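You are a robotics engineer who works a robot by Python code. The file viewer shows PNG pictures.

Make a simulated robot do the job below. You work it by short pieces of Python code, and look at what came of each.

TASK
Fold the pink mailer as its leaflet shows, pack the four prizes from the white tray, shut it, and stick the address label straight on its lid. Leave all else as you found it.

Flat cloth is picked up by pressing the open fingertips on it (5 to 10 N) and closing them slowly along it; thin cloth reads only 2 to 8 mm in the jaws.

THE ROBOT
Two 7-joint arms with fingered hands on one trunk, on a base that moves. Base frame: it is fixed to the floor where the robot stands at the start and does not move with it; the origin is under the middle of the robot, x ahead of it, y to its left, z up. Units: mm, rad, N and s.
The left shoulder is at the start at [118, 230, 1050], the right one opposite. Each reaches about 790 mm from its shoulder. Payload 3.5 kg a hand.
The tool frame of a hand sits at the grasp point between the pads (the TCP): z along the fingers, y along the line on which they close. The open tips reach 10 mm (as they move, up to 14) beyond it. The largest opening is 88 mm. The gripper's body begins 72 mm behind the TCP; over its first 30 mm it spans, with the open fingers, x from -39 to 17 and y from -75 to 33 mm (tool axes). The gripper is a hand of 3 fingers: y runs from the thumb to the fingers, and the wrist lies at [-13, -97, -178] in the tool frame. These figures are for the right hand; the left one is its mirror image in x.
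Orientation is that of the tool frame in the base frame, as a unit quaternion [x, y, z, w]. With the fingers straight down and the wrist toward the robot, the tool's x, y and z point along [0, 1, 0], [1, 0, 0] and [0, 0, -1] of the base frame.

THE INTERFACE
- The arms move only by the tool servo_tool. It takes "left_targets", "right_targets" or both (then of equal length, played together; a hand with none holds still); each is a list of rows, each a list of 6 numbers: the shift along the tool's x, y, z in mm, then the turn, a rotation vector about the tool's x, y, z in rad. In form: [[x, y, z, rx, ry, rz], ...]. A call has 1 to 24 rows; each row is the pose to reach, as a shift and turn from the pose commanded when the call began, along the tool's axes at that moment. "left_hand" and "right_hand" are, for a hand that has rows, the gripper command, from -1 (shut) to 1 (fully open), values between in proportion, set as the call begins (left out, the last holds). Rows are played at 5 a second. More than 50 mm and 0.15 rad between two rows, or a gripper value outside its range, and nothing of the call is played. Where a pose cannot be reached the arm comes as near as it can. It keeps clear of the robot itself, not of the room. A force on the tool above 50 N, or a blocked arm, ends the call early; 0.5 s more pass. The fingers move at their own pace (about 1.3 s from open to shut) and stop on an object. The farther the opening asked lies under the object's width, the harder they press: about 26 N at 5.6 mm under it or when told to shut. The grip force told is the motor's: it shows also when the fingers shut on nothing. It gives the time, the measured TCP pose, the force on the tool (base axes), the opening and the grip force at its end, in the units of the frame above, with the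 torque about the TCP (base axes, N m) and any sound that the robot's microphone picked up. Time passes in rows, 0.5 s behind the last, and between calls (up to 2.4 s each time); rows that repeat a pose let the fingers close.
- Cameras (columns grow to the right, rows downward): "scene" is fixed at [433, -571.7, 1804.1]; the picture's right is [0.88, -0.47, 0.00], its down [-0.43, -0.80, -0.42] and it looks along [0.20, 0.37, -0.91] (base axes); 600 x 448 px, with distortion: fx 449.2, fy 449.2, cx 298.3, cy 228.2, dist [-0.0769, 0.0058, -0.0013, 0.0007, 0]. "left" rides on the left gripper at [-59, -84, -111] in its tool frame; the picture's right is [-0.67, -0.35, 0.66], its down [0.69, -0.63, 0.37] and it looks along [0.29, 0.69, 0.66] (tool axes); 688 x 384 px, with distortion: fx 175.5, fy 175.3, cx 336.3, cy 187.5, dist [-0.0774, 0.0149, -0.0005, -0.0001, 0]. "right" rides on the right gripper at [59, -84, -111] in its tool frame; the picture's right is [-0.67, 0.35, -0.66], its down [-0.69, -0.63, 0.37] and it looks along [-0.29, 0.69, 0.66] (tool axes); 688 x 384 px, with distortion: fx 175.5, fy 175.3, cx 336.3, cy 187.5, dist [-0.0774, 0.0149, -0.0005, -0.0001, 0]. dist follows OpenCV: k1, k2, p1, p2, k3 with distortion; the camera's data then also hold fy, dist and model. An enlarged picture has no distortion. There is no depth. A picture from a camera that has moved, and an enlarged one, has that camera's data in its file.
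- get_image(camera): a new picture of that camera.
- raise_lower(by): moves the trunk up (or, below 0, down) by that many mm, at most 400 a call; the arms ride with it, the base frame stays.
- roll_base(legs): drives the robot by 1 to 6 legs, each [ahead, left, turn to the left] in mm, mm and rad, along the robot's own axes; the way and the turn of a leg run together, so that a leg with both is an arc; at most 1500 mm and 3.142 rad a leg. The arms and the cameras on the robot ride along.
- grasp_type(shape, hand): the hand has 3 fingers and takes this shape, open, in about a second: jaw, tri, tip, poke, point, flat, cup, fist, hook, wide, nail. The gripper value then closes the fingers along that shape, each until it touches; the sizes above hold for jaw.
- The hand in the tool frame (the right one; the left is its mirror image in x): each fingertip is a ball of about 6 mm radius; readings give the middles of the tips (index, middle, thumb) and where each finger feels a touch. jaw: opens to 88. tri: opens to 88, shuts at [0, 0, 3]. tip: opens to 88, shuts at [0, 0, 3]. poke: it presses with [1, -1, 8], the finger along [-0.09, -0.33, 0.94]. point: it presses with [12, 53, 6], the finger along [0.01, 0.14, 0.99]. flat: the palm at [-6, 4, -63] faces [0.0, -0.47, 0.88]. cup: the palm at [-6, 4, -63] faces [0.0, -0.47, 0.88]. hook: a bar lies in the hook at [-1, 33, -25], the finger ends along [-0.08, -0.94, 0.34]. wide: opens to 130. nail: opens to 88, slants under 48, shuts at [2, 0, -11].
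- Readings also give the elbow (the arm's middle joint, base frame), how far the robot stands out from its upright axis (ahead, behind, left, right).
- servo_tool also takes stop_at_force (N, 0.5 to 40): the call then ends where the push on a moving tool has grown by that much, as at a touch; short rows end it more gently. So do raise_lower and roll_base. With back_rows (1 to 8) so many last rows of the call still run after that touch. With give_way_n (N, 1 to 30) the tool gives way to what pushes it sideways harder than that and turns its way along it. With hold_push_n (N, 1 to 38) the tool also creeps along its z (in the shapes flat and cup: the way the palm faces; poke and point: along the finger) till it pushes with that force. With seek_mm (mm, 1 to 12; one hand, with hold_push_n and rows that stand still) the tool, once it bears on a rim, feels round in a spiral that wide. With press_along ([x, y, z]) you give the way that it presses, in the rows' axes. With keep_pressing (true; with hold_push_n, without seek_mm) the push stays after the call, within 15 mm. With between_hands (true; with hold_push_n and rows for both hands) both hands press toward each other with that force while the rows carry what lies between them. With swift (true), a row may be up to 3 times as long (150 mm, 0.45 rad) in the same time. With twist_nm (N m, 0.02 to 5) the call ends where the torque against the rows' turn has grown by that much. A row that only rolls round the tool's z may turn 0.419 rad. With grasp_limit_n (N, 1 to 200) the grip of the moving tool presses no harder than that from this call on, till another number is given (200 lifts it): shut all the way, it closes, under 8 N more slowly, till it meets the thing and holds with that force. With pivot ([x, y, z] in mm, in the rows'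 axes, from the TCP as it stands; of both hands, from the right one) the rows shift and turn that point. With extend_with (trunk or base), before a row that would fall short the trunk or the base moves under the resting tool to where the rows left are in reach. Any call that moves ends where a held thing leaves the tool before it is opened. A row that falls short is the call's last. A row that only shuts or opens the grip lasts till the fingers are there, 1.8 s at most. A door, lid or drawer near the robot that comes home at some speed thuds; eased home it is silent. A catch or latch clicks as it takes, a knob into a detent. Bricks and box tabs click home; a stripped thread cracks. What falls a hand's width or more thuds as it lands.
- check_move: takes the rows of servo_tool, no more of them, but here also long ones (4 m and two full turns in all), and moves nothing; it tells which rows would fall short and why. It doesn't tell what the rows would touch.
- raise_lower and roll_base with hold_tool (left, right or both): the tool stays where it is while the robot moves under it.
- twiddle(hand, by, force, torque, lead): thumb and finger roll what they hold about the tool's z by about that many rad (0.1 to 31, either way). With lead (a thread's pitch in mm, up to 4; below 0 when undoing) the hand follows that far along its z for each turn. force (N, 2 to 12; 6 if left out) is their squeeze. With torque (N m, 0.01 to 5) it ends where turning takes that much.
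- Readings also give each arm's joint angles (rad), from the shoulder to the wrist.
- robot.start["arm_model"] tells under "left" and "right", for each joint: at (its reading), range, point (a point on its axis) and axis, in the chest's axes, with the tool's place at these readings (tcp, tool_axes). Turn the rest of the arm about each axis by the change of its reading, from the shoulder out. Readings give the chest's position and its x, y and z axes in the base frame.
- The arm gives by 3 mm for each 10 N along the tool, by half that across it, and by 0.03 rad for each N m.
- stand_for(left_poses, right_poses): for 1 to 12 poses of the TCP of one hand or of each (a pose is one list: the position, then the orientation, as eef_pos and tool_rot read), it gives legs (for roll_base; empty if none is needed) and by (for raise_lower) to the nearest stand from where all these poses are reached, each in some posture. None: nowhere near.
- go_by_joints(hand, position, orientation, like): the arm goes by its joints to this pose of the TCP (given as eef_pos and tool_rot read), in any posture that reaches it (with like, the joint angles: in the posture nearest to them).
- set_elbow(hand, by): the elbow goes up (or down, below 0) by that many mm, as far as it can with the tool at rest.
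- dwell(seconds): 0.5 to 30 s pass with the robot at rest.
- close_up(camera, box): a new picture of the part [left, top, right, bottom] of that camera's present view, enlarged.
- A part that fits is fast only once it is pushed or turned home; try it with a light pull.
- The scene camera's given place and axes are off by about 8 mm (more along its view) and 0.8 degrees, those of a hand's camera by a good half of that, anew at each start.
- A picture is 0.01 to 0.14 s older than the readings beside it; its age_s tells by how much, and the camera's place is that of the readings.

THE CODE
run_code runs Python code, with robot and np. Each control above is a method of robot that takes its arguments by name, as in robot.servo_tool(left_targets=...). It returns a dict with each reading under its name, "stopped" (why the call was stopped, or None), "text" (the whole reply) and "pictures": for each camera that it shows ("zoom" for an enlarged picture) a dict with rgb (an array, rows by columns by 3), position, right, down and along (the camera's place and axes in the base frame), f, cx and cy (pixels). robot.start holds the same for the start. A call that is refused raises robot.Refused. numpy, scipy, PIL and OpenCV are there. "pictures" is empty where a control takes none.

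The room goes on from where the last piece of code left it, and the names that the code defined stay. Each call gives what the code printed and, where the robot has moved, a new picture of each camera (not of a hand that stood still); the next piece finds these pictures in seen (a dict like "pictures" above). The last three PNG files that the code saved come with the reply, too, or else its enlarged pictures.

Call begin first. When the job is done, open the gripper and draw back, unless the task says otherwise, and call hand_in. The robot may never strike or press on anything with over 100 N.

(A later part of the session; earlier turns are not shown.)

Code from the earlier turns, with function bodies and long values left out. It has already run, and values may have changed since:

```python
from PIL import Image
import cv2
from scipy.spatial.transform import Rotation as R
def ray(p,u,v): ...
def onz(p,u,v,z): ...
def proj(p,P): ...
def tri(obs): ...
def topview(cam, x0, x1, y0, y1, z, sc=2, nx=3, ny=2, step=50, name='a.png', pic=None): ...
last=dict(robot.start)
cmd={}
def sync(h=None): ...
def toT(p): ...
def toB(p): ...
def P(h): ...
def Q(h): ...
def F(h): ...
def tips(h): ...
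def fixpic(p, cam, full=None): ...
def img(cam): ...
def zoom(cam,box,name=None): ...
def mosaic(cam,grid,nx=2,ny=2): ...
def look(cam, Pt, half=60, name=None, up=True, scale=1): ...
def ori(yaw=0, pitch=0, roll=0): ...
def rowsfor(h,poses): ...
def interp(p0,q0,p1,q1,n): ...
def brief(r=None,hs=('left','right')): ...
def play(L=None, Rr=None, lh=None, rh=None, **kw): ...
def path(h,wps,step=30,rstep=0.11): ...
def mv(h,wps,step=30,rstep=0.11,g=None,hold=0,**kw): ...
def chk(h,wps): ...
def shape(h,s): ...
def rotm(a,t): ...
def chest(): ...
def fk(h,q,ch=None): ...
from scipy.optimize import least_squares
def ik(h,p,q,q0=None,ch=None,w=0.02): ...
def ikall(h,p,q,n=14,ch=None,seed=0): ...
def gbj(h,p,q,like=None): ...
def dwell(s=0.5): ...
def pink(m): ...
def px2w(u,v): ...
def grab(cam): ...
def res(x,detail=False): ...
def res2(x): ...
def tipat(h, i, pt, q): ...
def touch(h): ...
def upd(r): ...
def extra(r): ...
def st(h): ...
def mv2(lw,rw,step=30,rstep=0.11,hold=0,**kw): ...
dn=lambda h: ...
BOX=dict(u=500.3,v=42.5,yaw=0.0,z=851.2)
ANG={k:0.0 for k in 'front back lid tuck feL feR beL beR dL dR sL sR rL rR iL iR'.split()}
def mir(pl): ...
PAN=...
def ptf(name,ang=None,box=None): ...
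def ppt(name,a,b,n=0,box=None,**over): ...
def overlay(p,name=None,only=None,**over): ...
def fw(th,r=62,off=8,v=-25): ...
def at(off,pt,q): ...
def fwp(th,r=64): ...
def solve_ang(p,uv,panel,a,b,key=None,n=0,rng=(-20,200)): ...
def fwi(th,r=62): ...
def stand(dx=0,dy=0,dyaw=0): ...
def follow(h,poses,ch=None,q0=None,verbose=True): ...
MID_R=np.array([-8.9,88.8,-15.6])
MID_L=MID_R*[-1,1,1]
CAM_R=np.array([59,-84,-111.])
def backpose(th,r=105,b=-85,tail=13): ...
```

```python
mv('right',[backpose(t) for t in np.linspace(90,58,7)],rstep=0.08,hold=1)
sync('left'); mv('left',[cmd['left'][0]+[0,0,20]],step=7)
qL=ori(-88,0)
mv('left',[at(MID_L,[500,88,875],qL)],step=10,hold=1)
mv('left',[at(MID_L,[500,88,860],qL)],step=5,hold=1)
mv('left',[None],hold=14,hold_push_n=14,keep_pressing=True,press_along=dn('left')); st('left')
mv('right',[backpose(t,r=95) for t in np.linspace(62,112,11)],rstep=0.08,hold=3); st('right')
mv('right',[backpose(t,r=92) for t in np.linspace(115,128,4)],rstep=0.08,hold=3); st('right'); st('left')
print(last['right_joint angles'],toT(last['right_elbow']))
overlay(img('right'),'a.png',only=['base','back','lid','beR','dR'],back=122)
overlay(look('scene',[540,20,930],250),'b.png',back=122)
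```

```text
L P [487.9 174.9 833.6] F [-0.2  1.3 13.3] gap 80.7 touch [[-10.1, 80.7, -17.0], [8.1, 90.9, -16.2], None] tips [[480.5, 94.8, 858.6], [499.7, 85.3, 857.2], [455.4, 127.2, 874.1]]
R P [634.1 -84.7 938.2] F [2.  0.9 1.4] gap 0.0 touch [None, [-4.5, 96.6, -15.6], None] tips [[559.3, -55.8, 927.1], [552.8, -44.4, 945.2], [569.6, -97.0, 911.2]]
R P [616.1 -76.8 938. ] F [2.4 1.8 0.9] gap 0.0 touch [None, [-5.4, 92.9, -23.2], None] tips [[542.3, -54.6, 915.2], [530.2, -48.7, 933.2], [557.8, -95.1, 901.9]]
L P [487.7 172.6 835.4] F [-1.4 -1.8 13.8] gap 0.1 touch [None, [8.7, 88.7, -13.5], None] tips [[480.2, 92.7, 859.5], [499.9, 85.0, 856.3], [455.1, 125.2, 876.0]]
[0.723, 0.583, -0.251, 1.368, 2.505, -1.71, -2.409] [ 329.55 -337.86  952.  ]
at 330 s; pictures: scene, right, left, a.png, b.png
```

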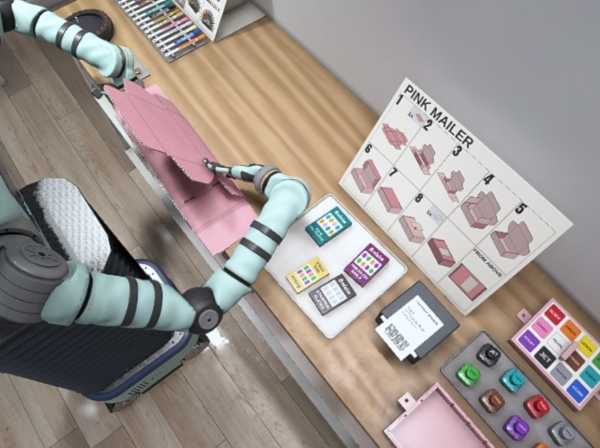

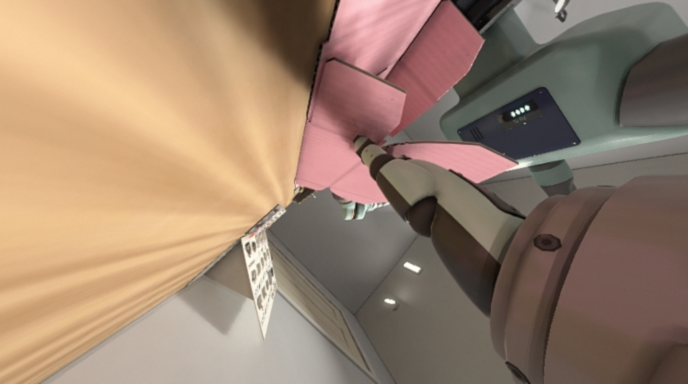

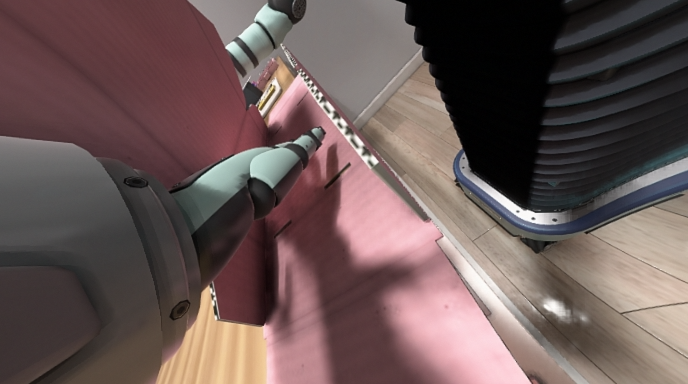

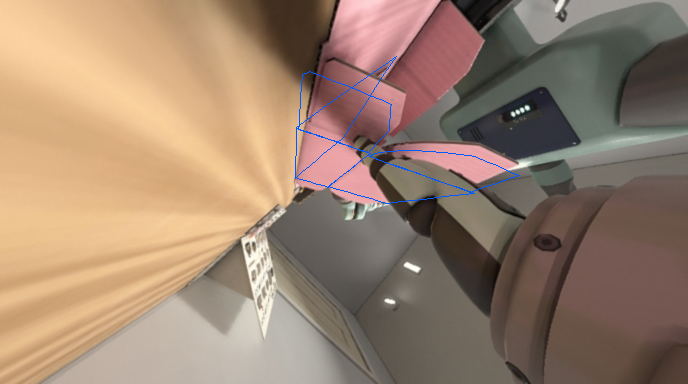

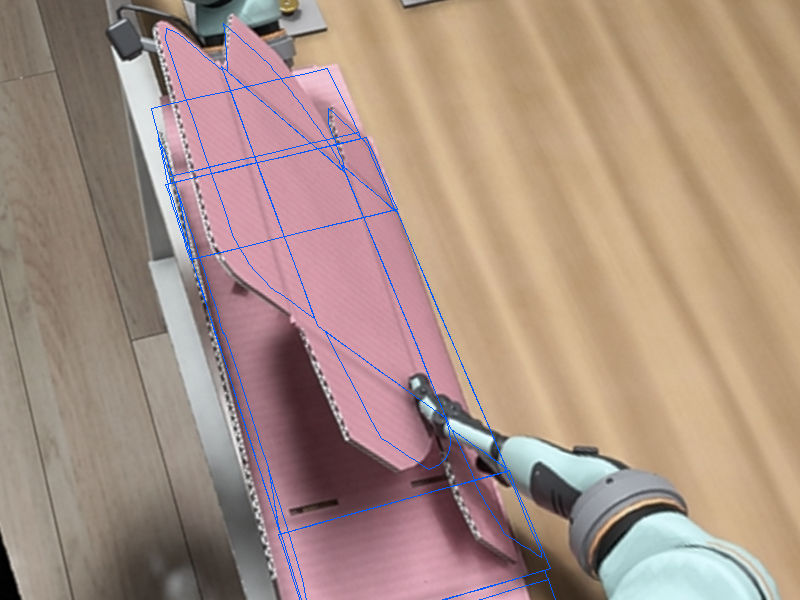

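```python
mv('right',[backpose(t,r=95) for t in np.linspace(122,62,11)],rstep=0.08,hold=2); st('right')
sc=look('scene',[540,20,950],250); Image.fromarray(sc['rgb']).save('a.png')
```

```text
R P [ 683.3 -112.3  898.2] F [ 0.3 -0.6  0.9] gap 0.0 touch None tips [[626.5, -58.4, 916.3], [632.5, -46.5, 933.1], [613.7, -100.7, 906.0]]
at 333 s; pictures: scene, right, a.png
```

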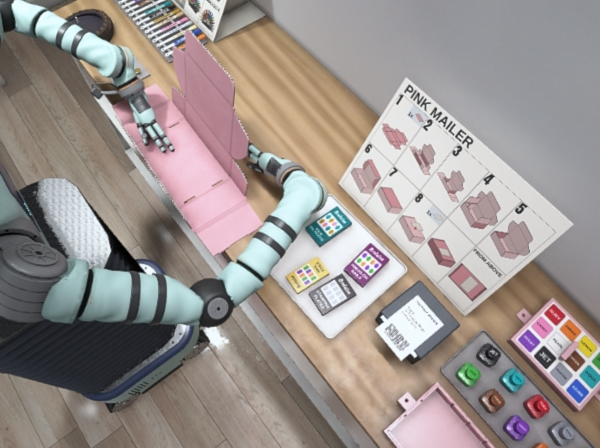

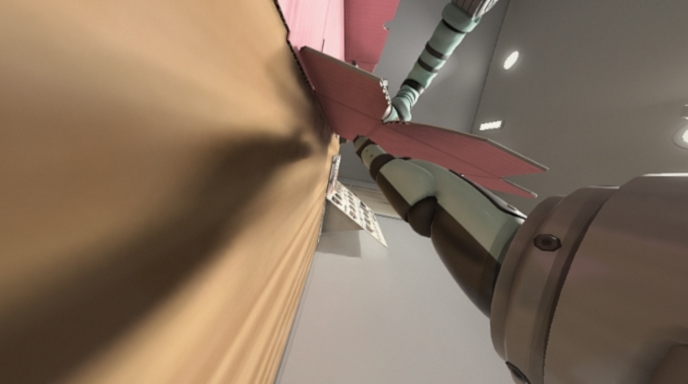

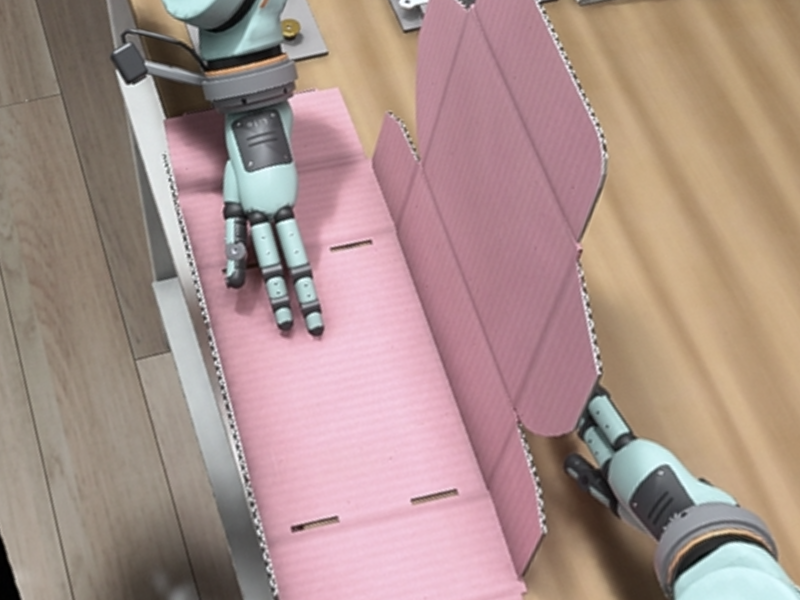

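```python
def fit(obs,keys,boxkeys=('u','v','yaw'),apply=True):
    x0=np.array([BOX.get(k,0) for k in boxkeys]+[ANG[k] for k in keys],float); nb=len(boxkeys)
    rays=[ray(o[0],*o[1]) for o in obs]
    def f(x):
        bx={**BOX,**dict(zip(boxkeys,x[:nb]))}; ov=dict(zip(keys,x[nb:]))
        return np.concatenate([np.cross(ppt(o[2],o[3],o[4],(o[5] if len(o)>5 else 0),box=bx,**ov)-r_[0],r_[1]) for o,r_ in zip(obs,rays)]+[(x-x0)*0.003])
    s=least_squares(f,x0)
    print(dict(zip(list(boxkeys)+list(keys),s.x.round(1).tolist())),'res',np.linalg.norm(s.fun[:3*len(obs)].reshape(-1,3),axis=1).round(1))
    if apply:
        BOX.update(dict(zip(boxkeys,s.x[:nb].tolist()))); ANG.update(dict(zip(keys,s.x[nb:].tolist())))
ANG['back']=85
SL=dict(LB=('base',39.2,109.5),LF=('base',-39.2,109.5),RB=('base',39.2,-109.5),RF=('base',-39.2,-109.5))
fit([(sc,(351,245),*SL['LB']),(sc,(434,496),*SL['RB']),(sc,(315,523),*SL['RF']),(sc,(514,405),'back',147.5,-105.2),(sc,(422,166),'back',147.5,105.2),(sc,(580,247),'lid',292,-105.2),(sc,(598,376),'dR',262,-169),(sc,(544,532),'beR',129,-183),(sc,(389,114),'beL',129,183)],['back','lid','dR','beR','beL'])
overlay(sc,'a.png')
```

```text
{'u': 501.5, 'v': 46.1, 'yaw': -2.1, 'back': 77.5, 'lid': 0.3, 'dR': 2.6, 'beR': 1.0, 'beL': -0.9} res [0.4 0.2 0.3 2.4 1.  1.  1.8 0.4 2.9]
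at 333 s; pictures: a.png
```

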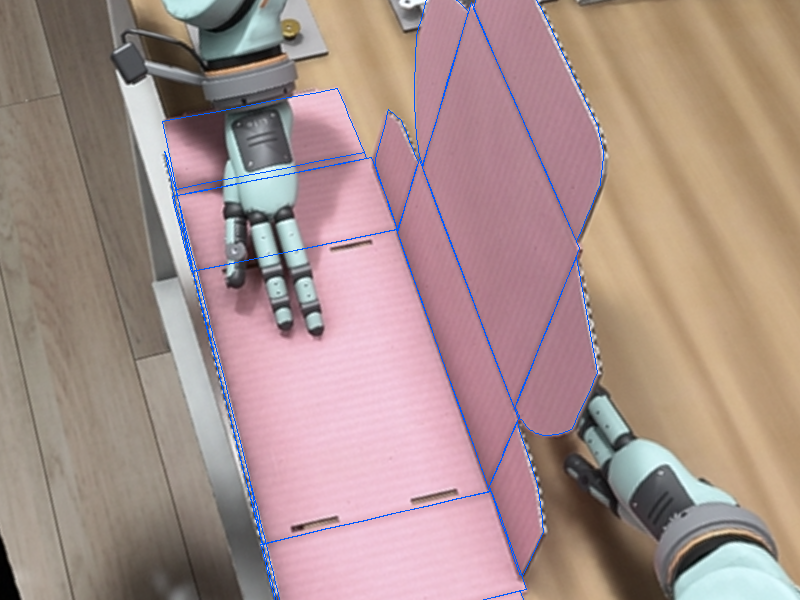

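```python
def backpose(th,r=85,b=-65,tail=16):
    Rz=R.from_euler('z',BOX['yaw'],degrees=True); Rh=R.from_euler('y',-th,degrees=True)
    T=[5,30,60,90,110,140]
    roll=np.interp(th,T,[5,28,52,72,85,102]); pitch=np.interp(th,T,[20,28,40,50,55,60])
    return at(MID_R,np.array([BOX['u'],BOX['v'],852.3])+Rz.apply(np.array([74.5,0,0])+Rh.apply([r,b,-9.5])),Rz*R.from_euler('x',-tail,degrees=True)*R.from_euler('y',-roll,degrees=True)*ori(90,pitch))
for t in (65,90,110,136):
    p_,q_=backpose(t); print(t,(p_+q_.apply(CAM_R)).round())
mv('right',[backpose(t) for t in np.linspace(64,135,15)],rstep=0.08,hold=3); st('right'); st('left')
sc0=look('scene',[540,20,930],250); overlay(sc0,'a.png',back=126)
mv('right',[backpose(t) for t in np.linspace(130,68,11)],rstep=0.08,hold=2); st('right')
sc=look('scene',[540,20,950],250); Image.fromarray(sc['rgb']).save('b.png')
```

```text
65 [ 608. -230.  901.]
90 [ 622. -224.  905.]
110 [ 627. -215.  912.]
136 [ 622. -201.  917.]
R P [605.6 -51.5 932.9] F [5.5 1.1 4.5] gap 80.7 touch [[13.0, 83.3, -27.5], [-5.1, 97.2, -18.1], None] tips [[528.3, -34.1, 906.1], [519.5, -18.8, 919.1], [549.2, -70.8, 894.3]]
L P [487.5 172.8 835.4] F [-2.4 -1.9 13.8] gap 0.1 touch [None, [7.8, 88.8, -14.4], None] tips [[479.7, 92.9, 859.5], [498.4, 84.7, 857.1], [454.6, 125.5, 876.0]]
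R P [667.6 -89.6 896.8] F [-0.3 -0.7  0. ] gap 0.2 touch None tips [[605.9, -34.5, 911.8], [613.0, -22.0, 926.0], [597.6, -78.3, 899.0]]
at 341 s; pictures: scene, right, a.png, b.png
```

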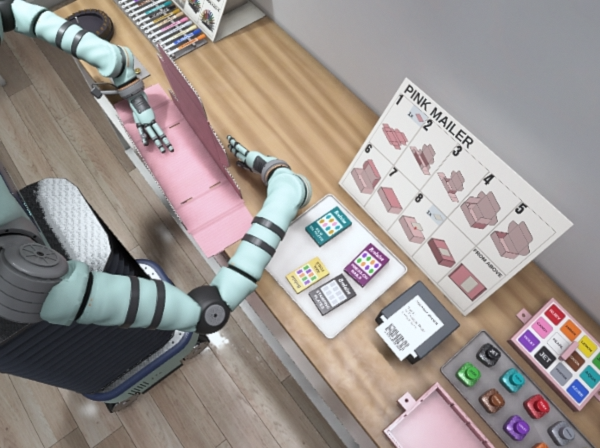

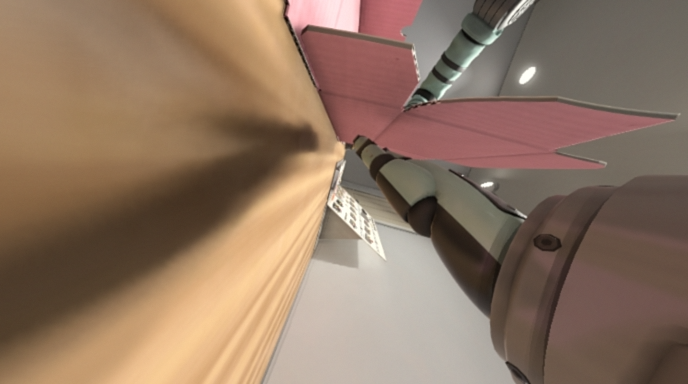

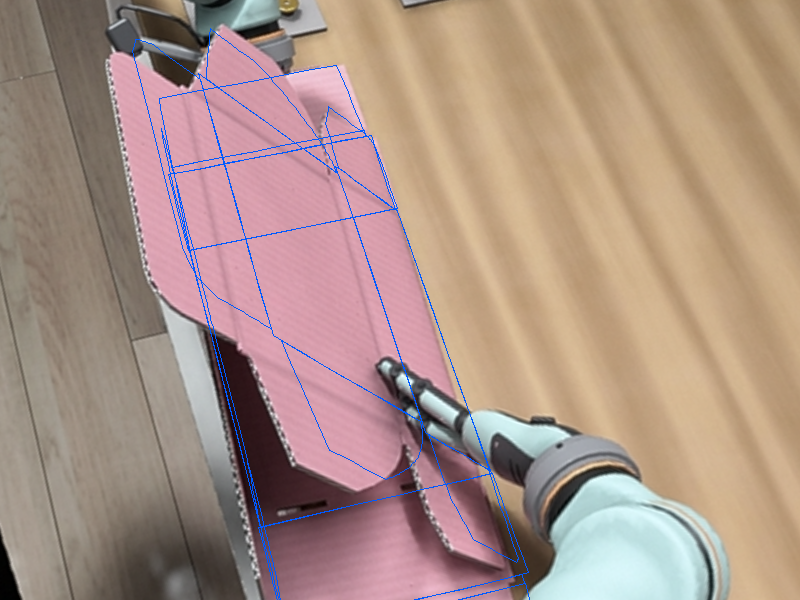

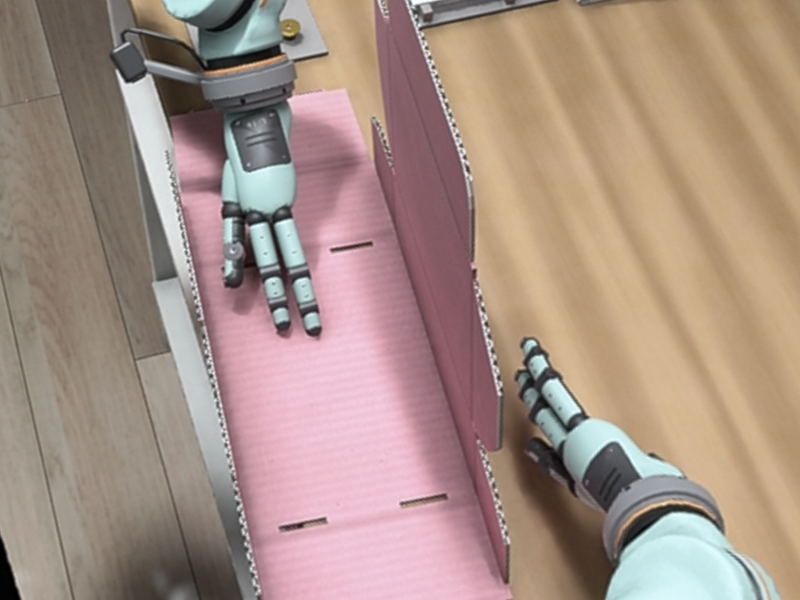

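```python
fit([(sc,(352,247),*SL['LB']),(sc,(424,500),*SL['RB']),(sc,(303,524),*SL['RF']),(sc,(478,438),'back',147.5,-113),(sc,(472,270),'lid',292,-105.2),(sc,(497,396),'dR',262,-169),(sc,(505,541),'beR',129,-183),(sc,(372,119),'beL',129,183)],['back','lid','dR','beR','beL'])
mv('right',[cmd['right'][0]+[20,-40,40]],step=15)
mv('right',[([620,-260,1000],ori(80,10))])
mv('right',[([430,-300,1040],ori(60,0))])
pr=img('right'); overlay(pr,'a.png')
sc=look('scene',[520,40,920],330); overlay(sc,'b.png')
```

```text
{'u': 498.2, 'v': 45.3, 'yaw': -4.4, 'back': 93.1, 'lid': -0.9, 'dR': 2.4, 'beR': 0.5, 'beL': 2.0} res [1.  1.1 0.7 3.8 0.4 0.3 2.5 2.2]
at 346 s; pictures: scene, right, a.png, b.png
```

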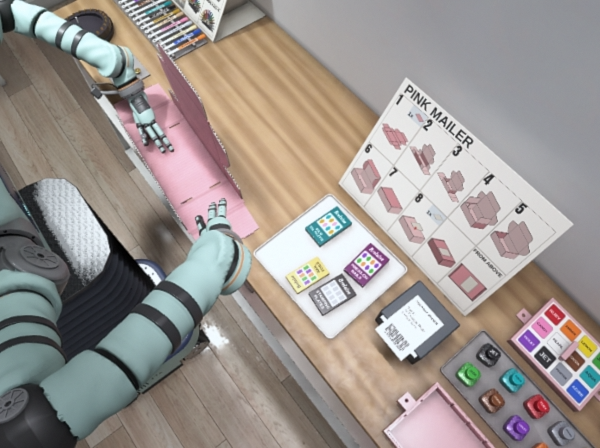

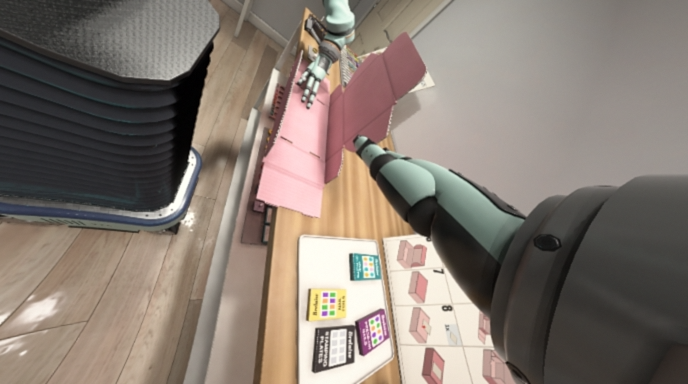

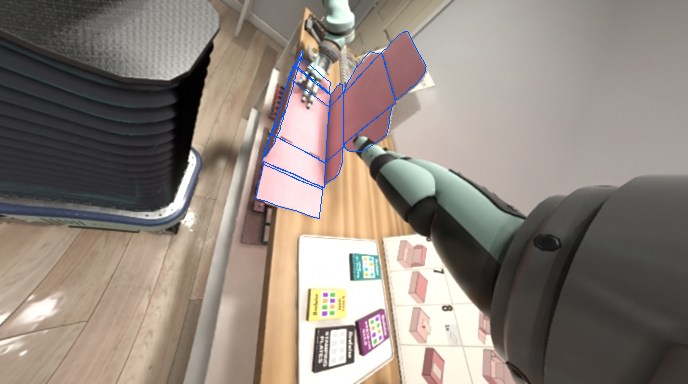

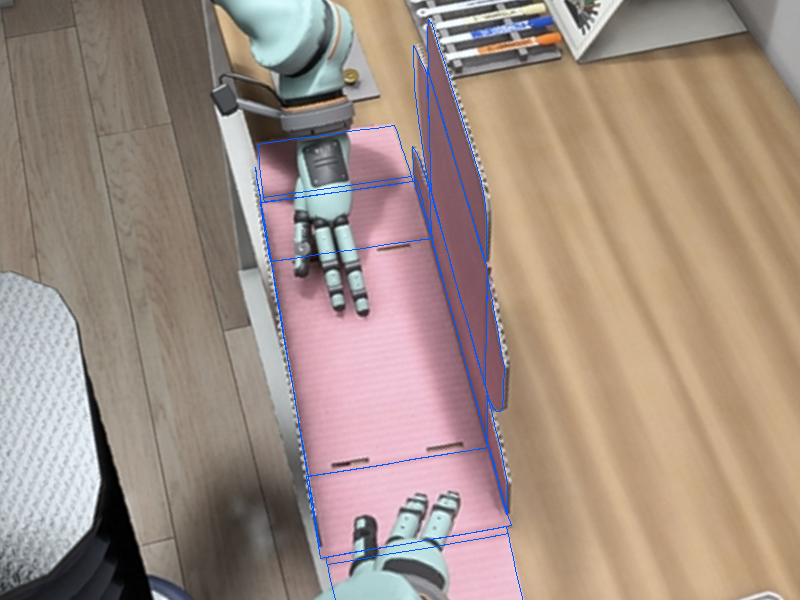

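```python
from matplotlib.path import Path as MPath
```

```text
Traceback (most recent call last):
  File "code51", line 2, in <module>
    from matplotlib.path import Path as MPath
ModuleNotFoundError: No module named 'matplotlib'
at 346 s; pictures: none, as the robot has not moved
```

```python
COMMON={'palm':([-4,12,-70],[-10,-40,-103],17,22),'wrist':([-13,-58,-126],[-13,-97,-178],38,44),'cam':([59,-84,-111],[62,-88,-120],22,22),'brk':([15,-62,-130],[55,-88,-120],8,8)}
HM={'flat':{'mid':([-10,22,-60],[-8.9,88.8,-15.6],7.5,6.3),'idx':([9,20,-60],[9.7,81,-19.4],7.5,6.3),'th1':([12,-25,-88],[28,10,-62],14,11),'th2':([28,10,-62],[34.3,46.6,-39.3],7.5,6.5),**COMMON}}
def jawmodel(g):
    y=g/2+6; k=np.interp(g,[0,88],[31,44]); t=np.interp(g,[0,88],[-22,-40])
    return {'mid':([-10,22,-60],[-9,k,-30],7.5,7.5),'mid2':([-9,k,-30],[-9,y,3],7.5,6.3),'idx':([9,20,-60],[6,k,-30],7.5,7.5),'idx2':([6,k,-30],[5,y,3],7.5,6.3),'th1':([8,-22,-80],[2,t+5,-45],14,11),'th2':([2,t+5,-45],[0,-y,2],7.5,6.3),**COMMON}
def handpts(h,pose,model):
    out={}
    for k,(a,b,ra,rb) in model.items():
        t=np.linspace(0,1,9)[:,None]; X=np.array(a)*(1-t)+np.array(b)*t
        if h=='left': X=X*[-1,1,1]
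        out[k]=(pose[0]+pose[1].apply(X),(ra*(1-t)+rb*t)[:,0])
    return out
def pandist(name,X,ang):
    Rm,t=ptf(name,ang); L=(X-t)@Rm; c=np.array(PAN[name][3],np.float32)
    d2=np.array([max(0,-cv2.pointPolygonTest(c,(float(l[0]),float(l[1])),True)) for l in L])
    dz=np.maximum(0,np.abs(L[:,2]+1.5)-1.5)
    return np.hypot(d2,dz)
def clear(h,pose,model,lim=5,**over):
    ang={**ANG,**over}; out=[]
    for k,(X,r_) in handpts(h,pose,model).items():
        for pn in PAN:
            d=(pandist(pn,X,ang)-r_).min()
            if d<lim: out.append(f'{k}-{pn}:{d:.0f}')
        on=X[:,0]+r_>448
        if on.any():
            d=(X[on,2]-r_[on]).min()-849.6
            if d<lim: out.append(f'{k}-table:{d:.0f}')
    return out
def bx(a,b,z): return np.array([BOX['u'],BOX['v'],852.3])+R.from_euler('z',BOX['yaw'],degrees=True).apply([a,b,z])
def bo(yaw,pitch,roll=0): return ori(yaw+BOX['yaw'],pitch,roll)
def earpose(side,fb,ph,r=52,z=42,off=9.5,yaw=None,pitch=None):
    # side: +1 left, -1 right; fb: -1 front, +1 back
    t=np.radians(ph); a=fb*(74.5-r*np.sin(t)+off*np.cos(t)); b=side*(113+r*np.cos(t)+off*np.sin(t))
    if fb<0:
        yw=np.interp(ph,[0,60,130],[45,70,100]); pt=-28; tip=MID_R
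    else:
        yw=np.interp(ph,[0,60,130],[105,95,80]); pt=np.interp(ph,[0,60,130],[-5,-10,-15])
        w=np.interp(ph,[55,95],[0,1]); tip=np.array([9.7,81,-19.4])*(1-w)+MID_R*w
    return at(tip*[-side,1,1],bx(a,b,z),bo(-side*(yaw or yw),pitch if pitch is not None else pt))
for ph in (-12,0,30,60,90,110,128):
    print('front',ph,clear('right',earpose(-1,-1,ph,z=46),HM['flat'],feR=max(ph,0)))
for ph in (-12,0,30,60,90,110,128):
    print('back',ph,clear('right',earpose(-1,1,ph),HM['flat'],beR=max(ph,0),feR=88))
follow('right',[earpose(-1,-1,p_) for p_ in (0,60,128)]+[earpose(-1,1,p_) for p_ in (128,60,0)]);
```

```text
front -12 []
front 0 ['mid-feR:-1']
front 30 ['mid-feR:-1']
front 60 ['mid-feR:-1']
front 90 ['mid-feR:0', 'idx-feR:3']
front 110 ['mid-feR:1', 'idx-feR:-0']
front 128 ['mid-feR:1', 'idx-feR:-3']
back -12 []
back 0 ['idx-beR:2']
back 30 ['idx-beR:2']
back 60 ['mid-beR:3', 'idx-beR:1']
back 90 ['mid-beR:-1']
back 110 ['mid-beR:-1', 'idx-feR:3']
back 128 ['mid-beR:-1', 'th2-feR:4']
  e 0.228 [ 0.61  0.81 -0.42  2.5   2.52 -2.85  1.91] elbow [ 289. -400.  969.]
  e 0.000 [ 0.64  0.74 -0.33  2.32  2.46 -2.85  1.29] elbow [ 299. -384.  962.]
  e 0.000 [ 0.82  0.6  -0.46  2.08  2.44 -2.85  0.8 ] elbow [ 347. -333.  969.]
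  e 0.000 [ 0.63  0.37 -0.13  2.03  2.18 -2.85  0.75] elbow [ 304. -291.  909.]
  e 0.000 [ 0.65  0.41  0.03  1.78  2.3  -2.85  0.28] elbow [ 311. -307.  921.]
  e 0.000 [ 0.84  0.38  0.12  1.35  2.24 -2.85 -0.11] elbow [ 357. -287.  955.]
at 346 s; pictures: none, as the robot has not moved
```

```python
print(last['right_joint angles'])
ch=stand(-110,0,0)
follow('right',[earpose(-1,-1,p_) for p_ in (0,60,128)]+[earpose(-1,1,p_) for p_ in (128,60,0)],ch,q0=[1.3,1.0,-1.2,1.6,1.8,-1.2,0.4]);
follow('left',[cmd['left']],ch);
```

```text
[0.719, 2.204, -0.719, 2.204, 2.833, -0.885, -0.78]
  e 0.000 [ 1.44  1.28 -1.36  2.25  1.87 -1.47  1.03] elbow [ 232. -434. 1182.]
  e 0.000 [ 1.39  1.15 -1.26  1.9   2.02 -1.53  0.36] elbow [ 255. -413. 1161.]
  e 0.000 [ 1.42  0.9  -1.21  1.61  2.11 -1.68 -0.15] elbow [ 298. -354. 1139.]
  e 0.000 [ 1.29  0.95 -1.11  1.55  2.02 -1.41 -0.11] elbow [ 280. -376. 1114.]
  e 0.000 [ 1.22  0.89 -0.98  1.2   2.24 -1.59 -0.65] elbow [ 280. -370. 1093.]
  e 0.060 [ 1.46  0.5  -0.96  0.19  2.43 -1.89 -1.22] elbow [ 331. -244. 1113.]
  e 0.000 [ 1.18  0.92 -1.21  1.39  2.28 -1.08 -0.81] elbow [ 268.  440. 1079.]
at 346 s; pictures: none, as the robot has not moved
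```

```python
sync('left'); mv('left',[cmd['left'][0]+[0,0,15],cmd['left'][0]+[0,20,120]],step=12)
r=upd(robot.roll_base(legs=[[-70,0,0]])); extra(r); sync(); print(last['robot x, y, heading'])
pp=earpose(-1,-1,-14); up=(pp[0]+[0,0,90],pp[1])
x,e=ik('right',*up,[1.44,1.28,-1.36,2.25,1.87,-1.47,1.03]); print(x,e)
mv('right',[up]); brief()
follow('right',[earpose(-1,-1,p_) for p_ in (-14,60,128)]+[earpose(-1,1,p_) for p_ in (128,60,-12)]);
qL=bo(-85,-12)
mv('left',[at(MID_L,bx(5,25,40),qL)],step=20,hold=1); mv('left',[at(MID_L,bx(5,25,8),qL)],step=6,hold=1)
mv('left',[None],hold=14,hold_push_n=12,keep_pressing=True,press_along=dn('left')); st('left')
sc=look('scene',[520,40,920],300); overlay(sc,'b.png')
```

```text
[-1.9, 30.6, 0.172]
[ 1.68  1.42 -1.29  2.43  2.19 -1.59  1.16] 0.00012901116785090635
left P [419.5 192.1 952. ] F [-0.7  0.   0.1] gap 0.1 gf 0.1 err [1.1 0.8 0.7] j [ 1.32  1.35 -1.21  2.07  2.25 -1.03 -0.42]
right P [ 319.5 -156.5 1013.3] F [-0.5  0.2 -0.2] gap 0.2 gf 0.1 err [0. 0. 0.] j [ 1.32  1.31 -0.84  2.45  2.3  -1.92  1.36]
  e 0.000 [ 1.03  1.21 -0.9   2.45  1.92 -1.84  1.3 ] elbow [ 255. -446. 1108.]
  e 0.000 [ 1.02  1.08 -0.8   2.08  2.02 -1.92  0.61] elbow [ 274. -425. 1084.]
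  e 0.000 [ 1.13  0.83 -0.82  1.82  2.08 -2.06  0.15] elbow [ 320. -363. 1065.]
  e 0.000 [ 0.96  0.83 -0.64  1.76  1.9  -1.81  0.15] elbow [ 293. -378. 1030.]
  e 0.000 [ 0.93  0.81 -0.51  1.46  2.07 -1.91 -0.36] elbow [ 290. -377. 1023.]
  e 0.000 [ 1.19  0.61 -0.47  0.76  2.12 -2.05 -0.84] elbow [ 346. -305. 1056.]
L P [497.1 159.3 853.2] F [-0.2  1.6 13.1] gap 0.1 touch [None, [9.2, 90.9, -15.1], None] tips [[488.9, 76.9, 857.4], [507.9, 67.9, 855.7], [463.8, 104.6, 882.5]]
at 360 s; pictures: scene, right, left, b.png
```

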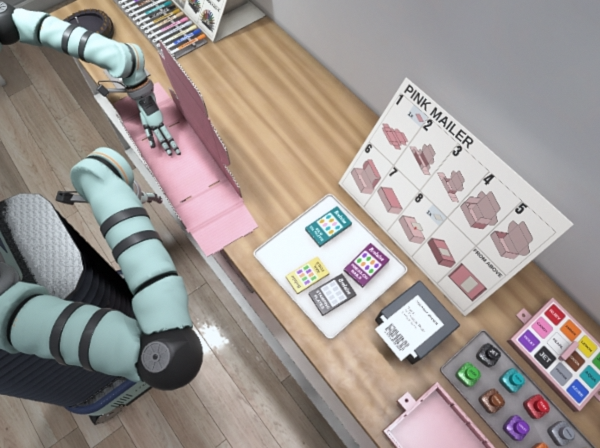

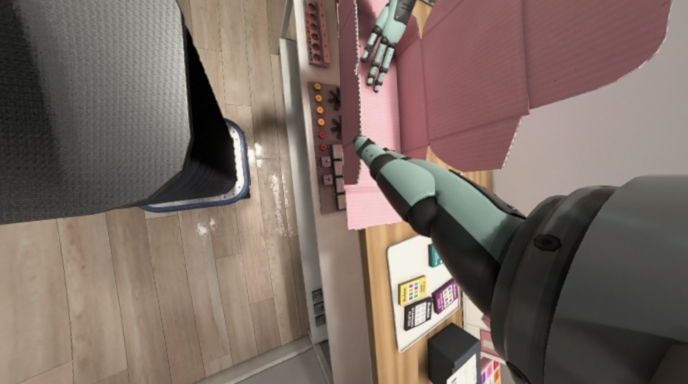

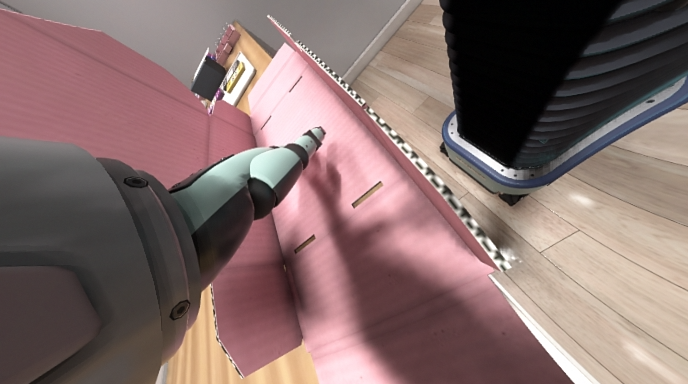

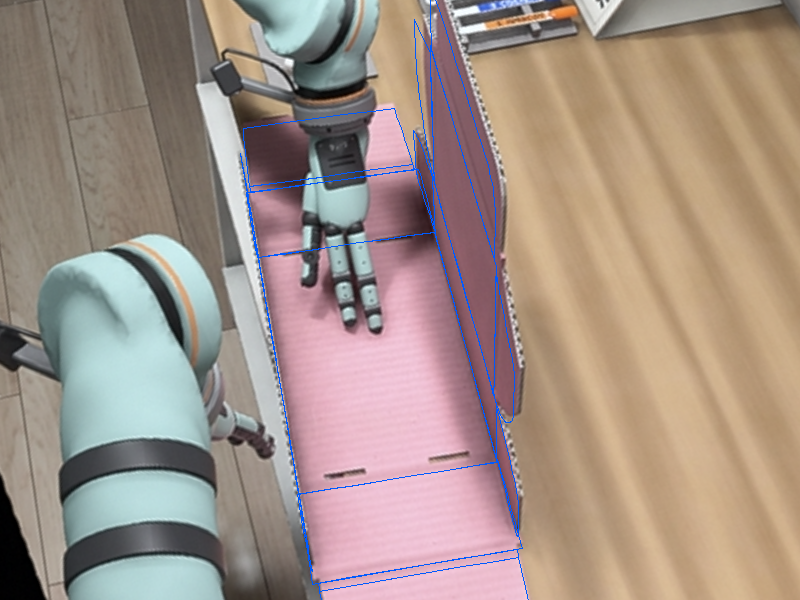

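```python
fit([(sc,(398,238),*SL['LB']),(sc,(449,456),*SL['RB']),(sc,(345,474),*SL['RF']),(sc,(501,258),'lid',292,-105.2)],['back'])
mv('right',[earpose(-1,-1,-14,z=46)],step=15,hold=1); st('right')
mv('right',[earpose(-1,-1,p_,z=46) for p_ in np.linspace(-8,60,12)],hold=3); st('right')
mv('right',[earpose(-1,-1,p_,z=46) for p_ in np.linspace(65,124,11)],hold=3); st('right')
p0=img('left')
mv('right',[earpose(-1,-1,p_,z=46) for p_ in np.linspace(118,66,7)],hold=2); st('right')
a=look('left',bx(-30,-110,40),90); b=look('right',bx(-30,-110,40),90)
Image.fromarray(np.hstack([overlay(a,only=['base','front','feR','back'],feR=90),overlay(b,only=['base','front','feR'],feR=90)])).save('a.png')
```

```text
{'u': 500.9, 'v': 50.9, 'yaw': -5.0, 'back': 92.3} res [0.4 0.5 1.1 0.6]
R P [ 317.3 -151.3  925.5] F [-0.1 -0.2 -0.2] gap 0.2 touch None tips [[373.2, -91.8, 906.4], [389.1, -102.7, 898.5], [342.6, -86.4, 939.0]]
R P [ 412.5 -165.9  926.1] F [ 0.  -0.9  1. ] gap 0.2 touch [None, [-13.9, 96.0, -18.1], None] tips [[438.2, -88.5, 907.0], [458.9, -90.9, 900.3], [407.8, -96.3, 939.3]]
R P [ 459.6 -123.7  924.7] F [ 0.  -1.7  0.5] gap 0.2 touch [[14.2, 88.2, -21.0], None, None] tips [[445.6, -42.2, 905.0], [464.1, -39.3, 896.4], [423.2, -64.3, 938.3]]
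R P [ 417.2 -164.1  928.6] F [-0.3 -0.1 -0.8] gap 0.2 touch None tips [[439.0, -85.0, 909.0], [456.8, -89.5, 899.9], [409.2, -94.8, 941.9]]
at 371 s; pictures: scene, right, a.png
```

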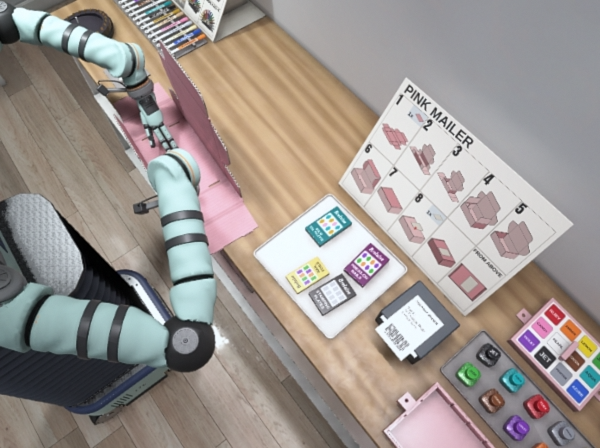

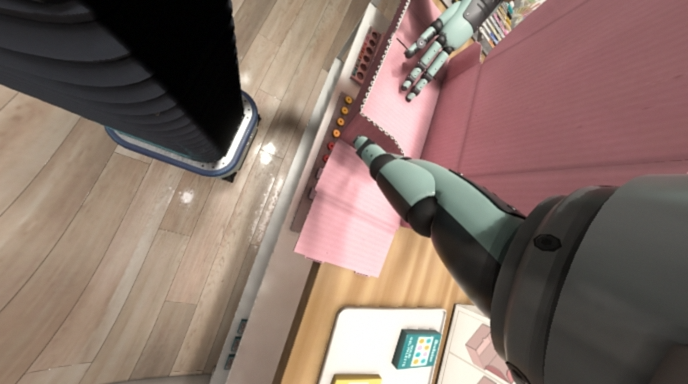

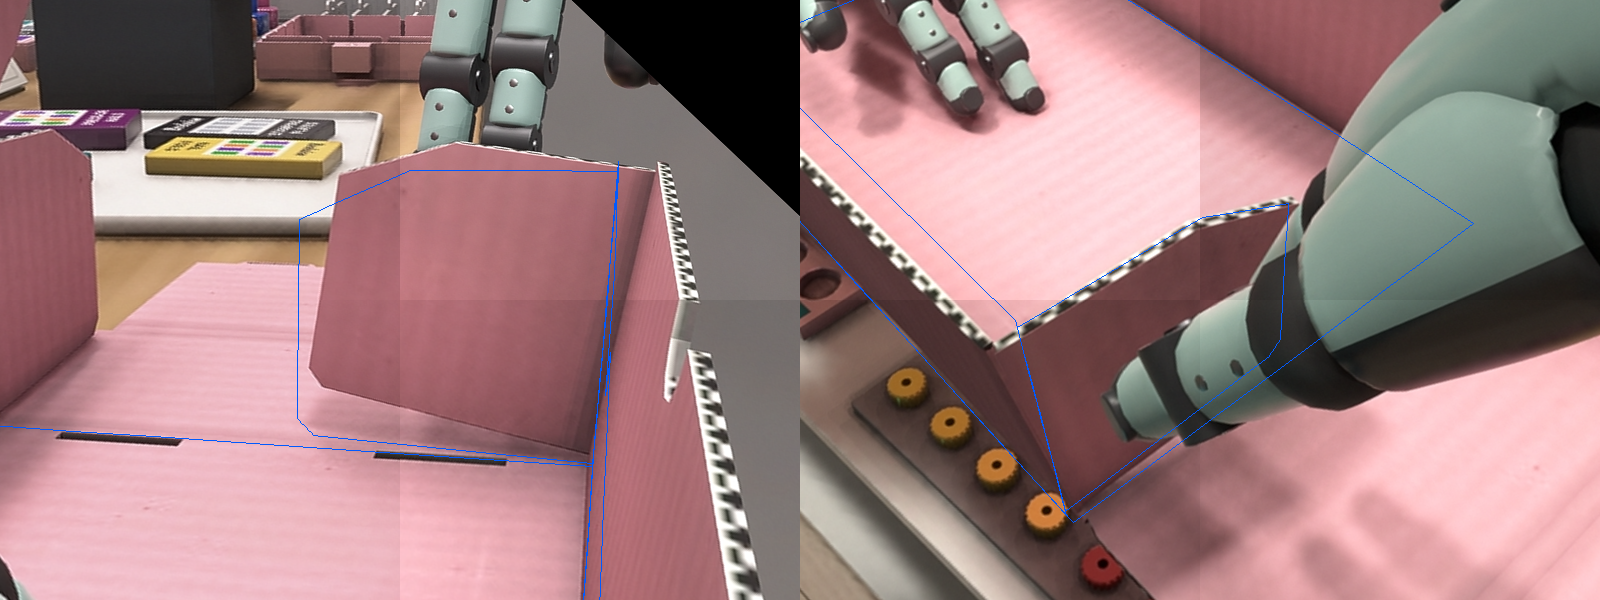

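```python
ANG['feR']=88
fit([(a,(120,439),*SL['RB']),(a,(440,458),*SL['RF']),(a,(657,172),'feR',-145,-113),(a,(457,144),'feR',-142,-158),(a,(340,173),'feR',-129,-183),(a,(322,388),'feR',-76.5,-179),(b,(195,348),'feR',-145,-113),(b,(400,218),'feR',-142,-158),(b,(490,200),'feR',-129,-183)],['front','feR'],boxkeys=('u','v'),apply=True)
```

```text
{'u': 502.1, 'v': 48.0, 'front': 80.3, 'feR': 86.5} res [0.9 1.6 0.6 1.2 1.4 1.1 2.8 3.5 1.2]
at 371 s; pictures: none, as the robot has not moved
```

```python
a0=look('left',bx(-30,-110,40),90); s0=look('scene',[560,0,1080],100)
dwell(20)
a1=look('left',bx(-30,-110,40),90); s1=look('scene',[560,0,1080],100)
def ana(x,y):
    g0=x['rgb'].mean(2);g1=y['rgb'].mean(2); return np.dstack([g0,g1,g1]).astype(np.uint8)
Image.fromarray(np.hstack([ana(a0,a1),ana(s0,s1)])).save('a.png'); print(a0['position'],a1['position'])
```

```text
[439.23 224.62 979.48] [439.38 223.08 977.5 ]
at 391 s; pictures: scene, a.png
```

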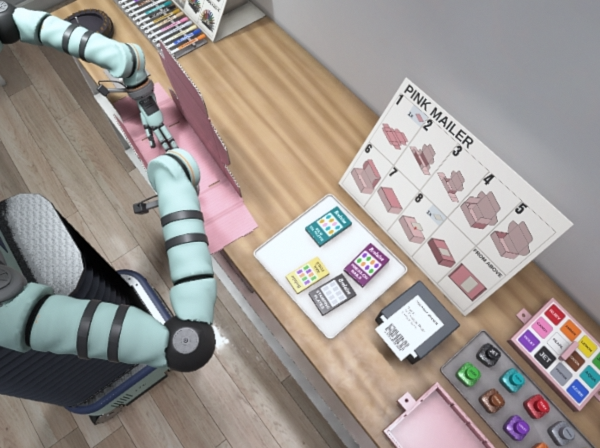

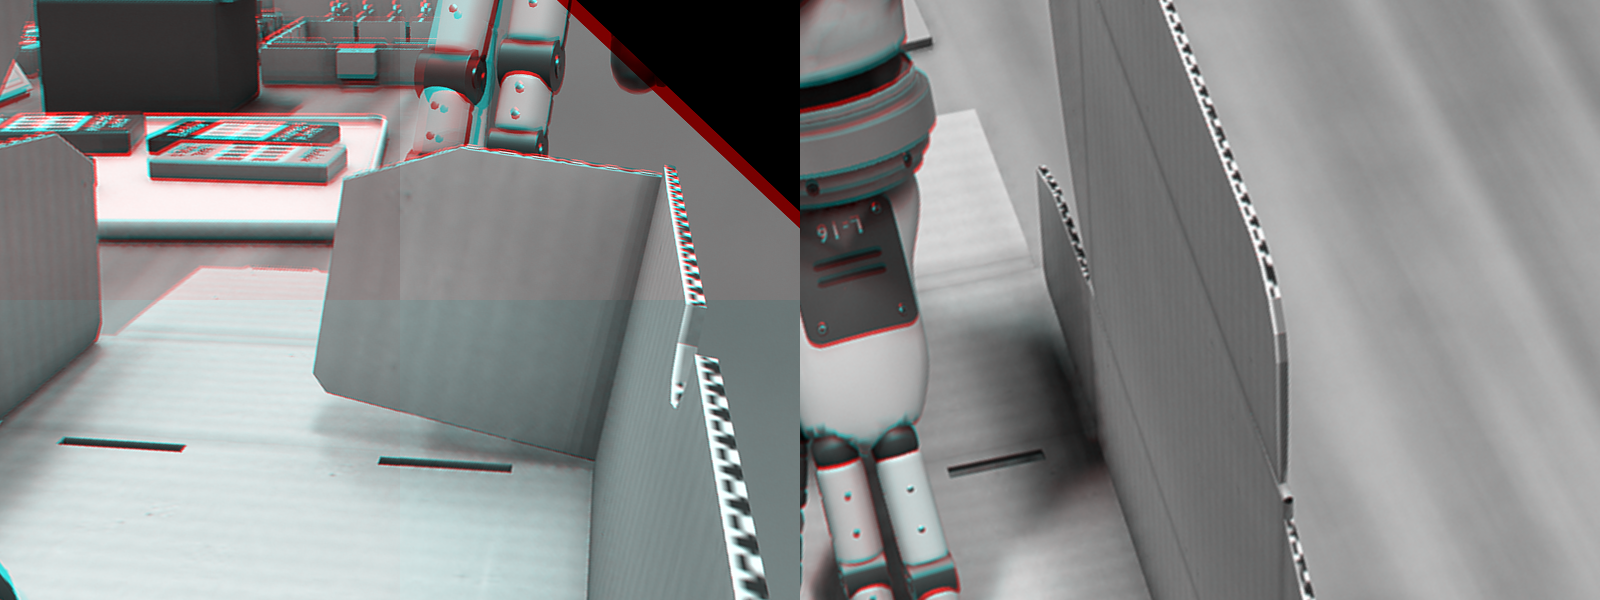

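```python
bo_=dict(BOX); BOX.update(u=500.9,v=50.9)
ims=[overlay(sc,only=['front','feR','feL'],front=f_,feR=0)[140:600,200:380] for f_ in (80,88)]
BOX.update(bo_)
Image.fromarray(np.hstack(ims+[sc['rgb'][140:600,200:380]])).resize((1080,920)).save('a.png')
```

```text
at 391 s; pictures: a.png
```

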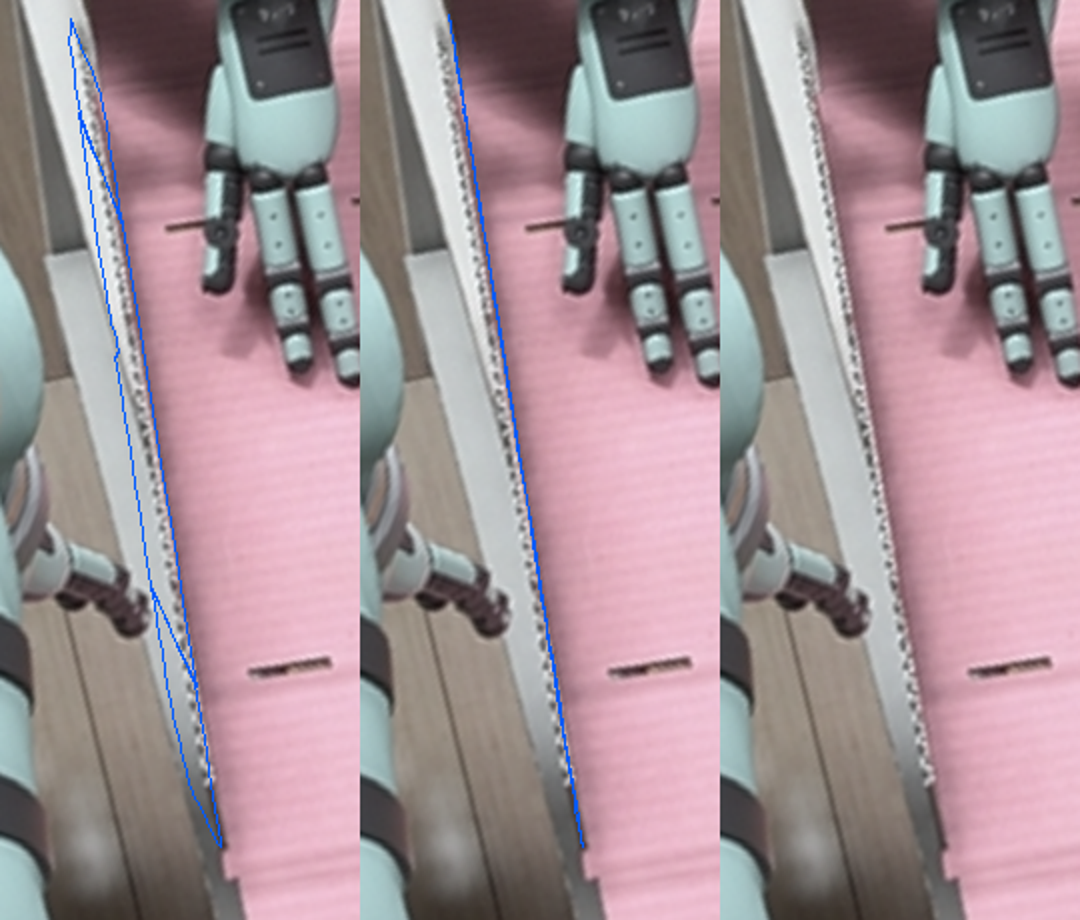

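```python
def fpush(th,b=-85,r=58,h='right',yaw=45,pitch=-28):
    t=np.radians(th); return at(MID_R if h=='right' else MID_L,bx(-74.5-r*np.cos(t)-9.5*np.sin(t),b,r*np.sin(t)-9.5*np.cos(t)),bo(yaw,pitch))
mv('right',[cmd['right'][0]+[0,-10,60]],step=15)
p_,q_=fpush(68); mv('right',[(p_+[0,0,45],q_),(p_,q_)],step=15,hold=1)
mv('right',[fpush(t) for t in np.linspace(72,94,8)],hold=4); st('right')
a0=look('left',bx(-30,-110,40),90)
mv('right',[fpush(t) for t in np.linspace(91,68,8)],hold=2); st('right')
a1=look('left',bx(-30,-110,40),90)
Image.fromarray(np.hstack([overlay(x,only=['base','front','feR'],front=90) for x in (a0,a1)])).save('a.png')
```

```text
R P [343.4 -80.2 938.3] F [-2.1  0.2 -1.7] gap 0.2 touch [None, [-12.6, 95.1, -14.7], None] tips [[398.7, -19.6, 918.4], [412.2, -31.6, 909.5], [367.9, -14.8, 951.4]]
R P [316.9 -77.2 932.2] F [-0.4  0.4 -0.3] gap 0.2 touch None tips [[372.4, -16.9, 912.3], [391.3, -26.7, 905.5], [341.5, -11.9, 945.3]]
at 401 s; pictures: scene, right, a.png
```

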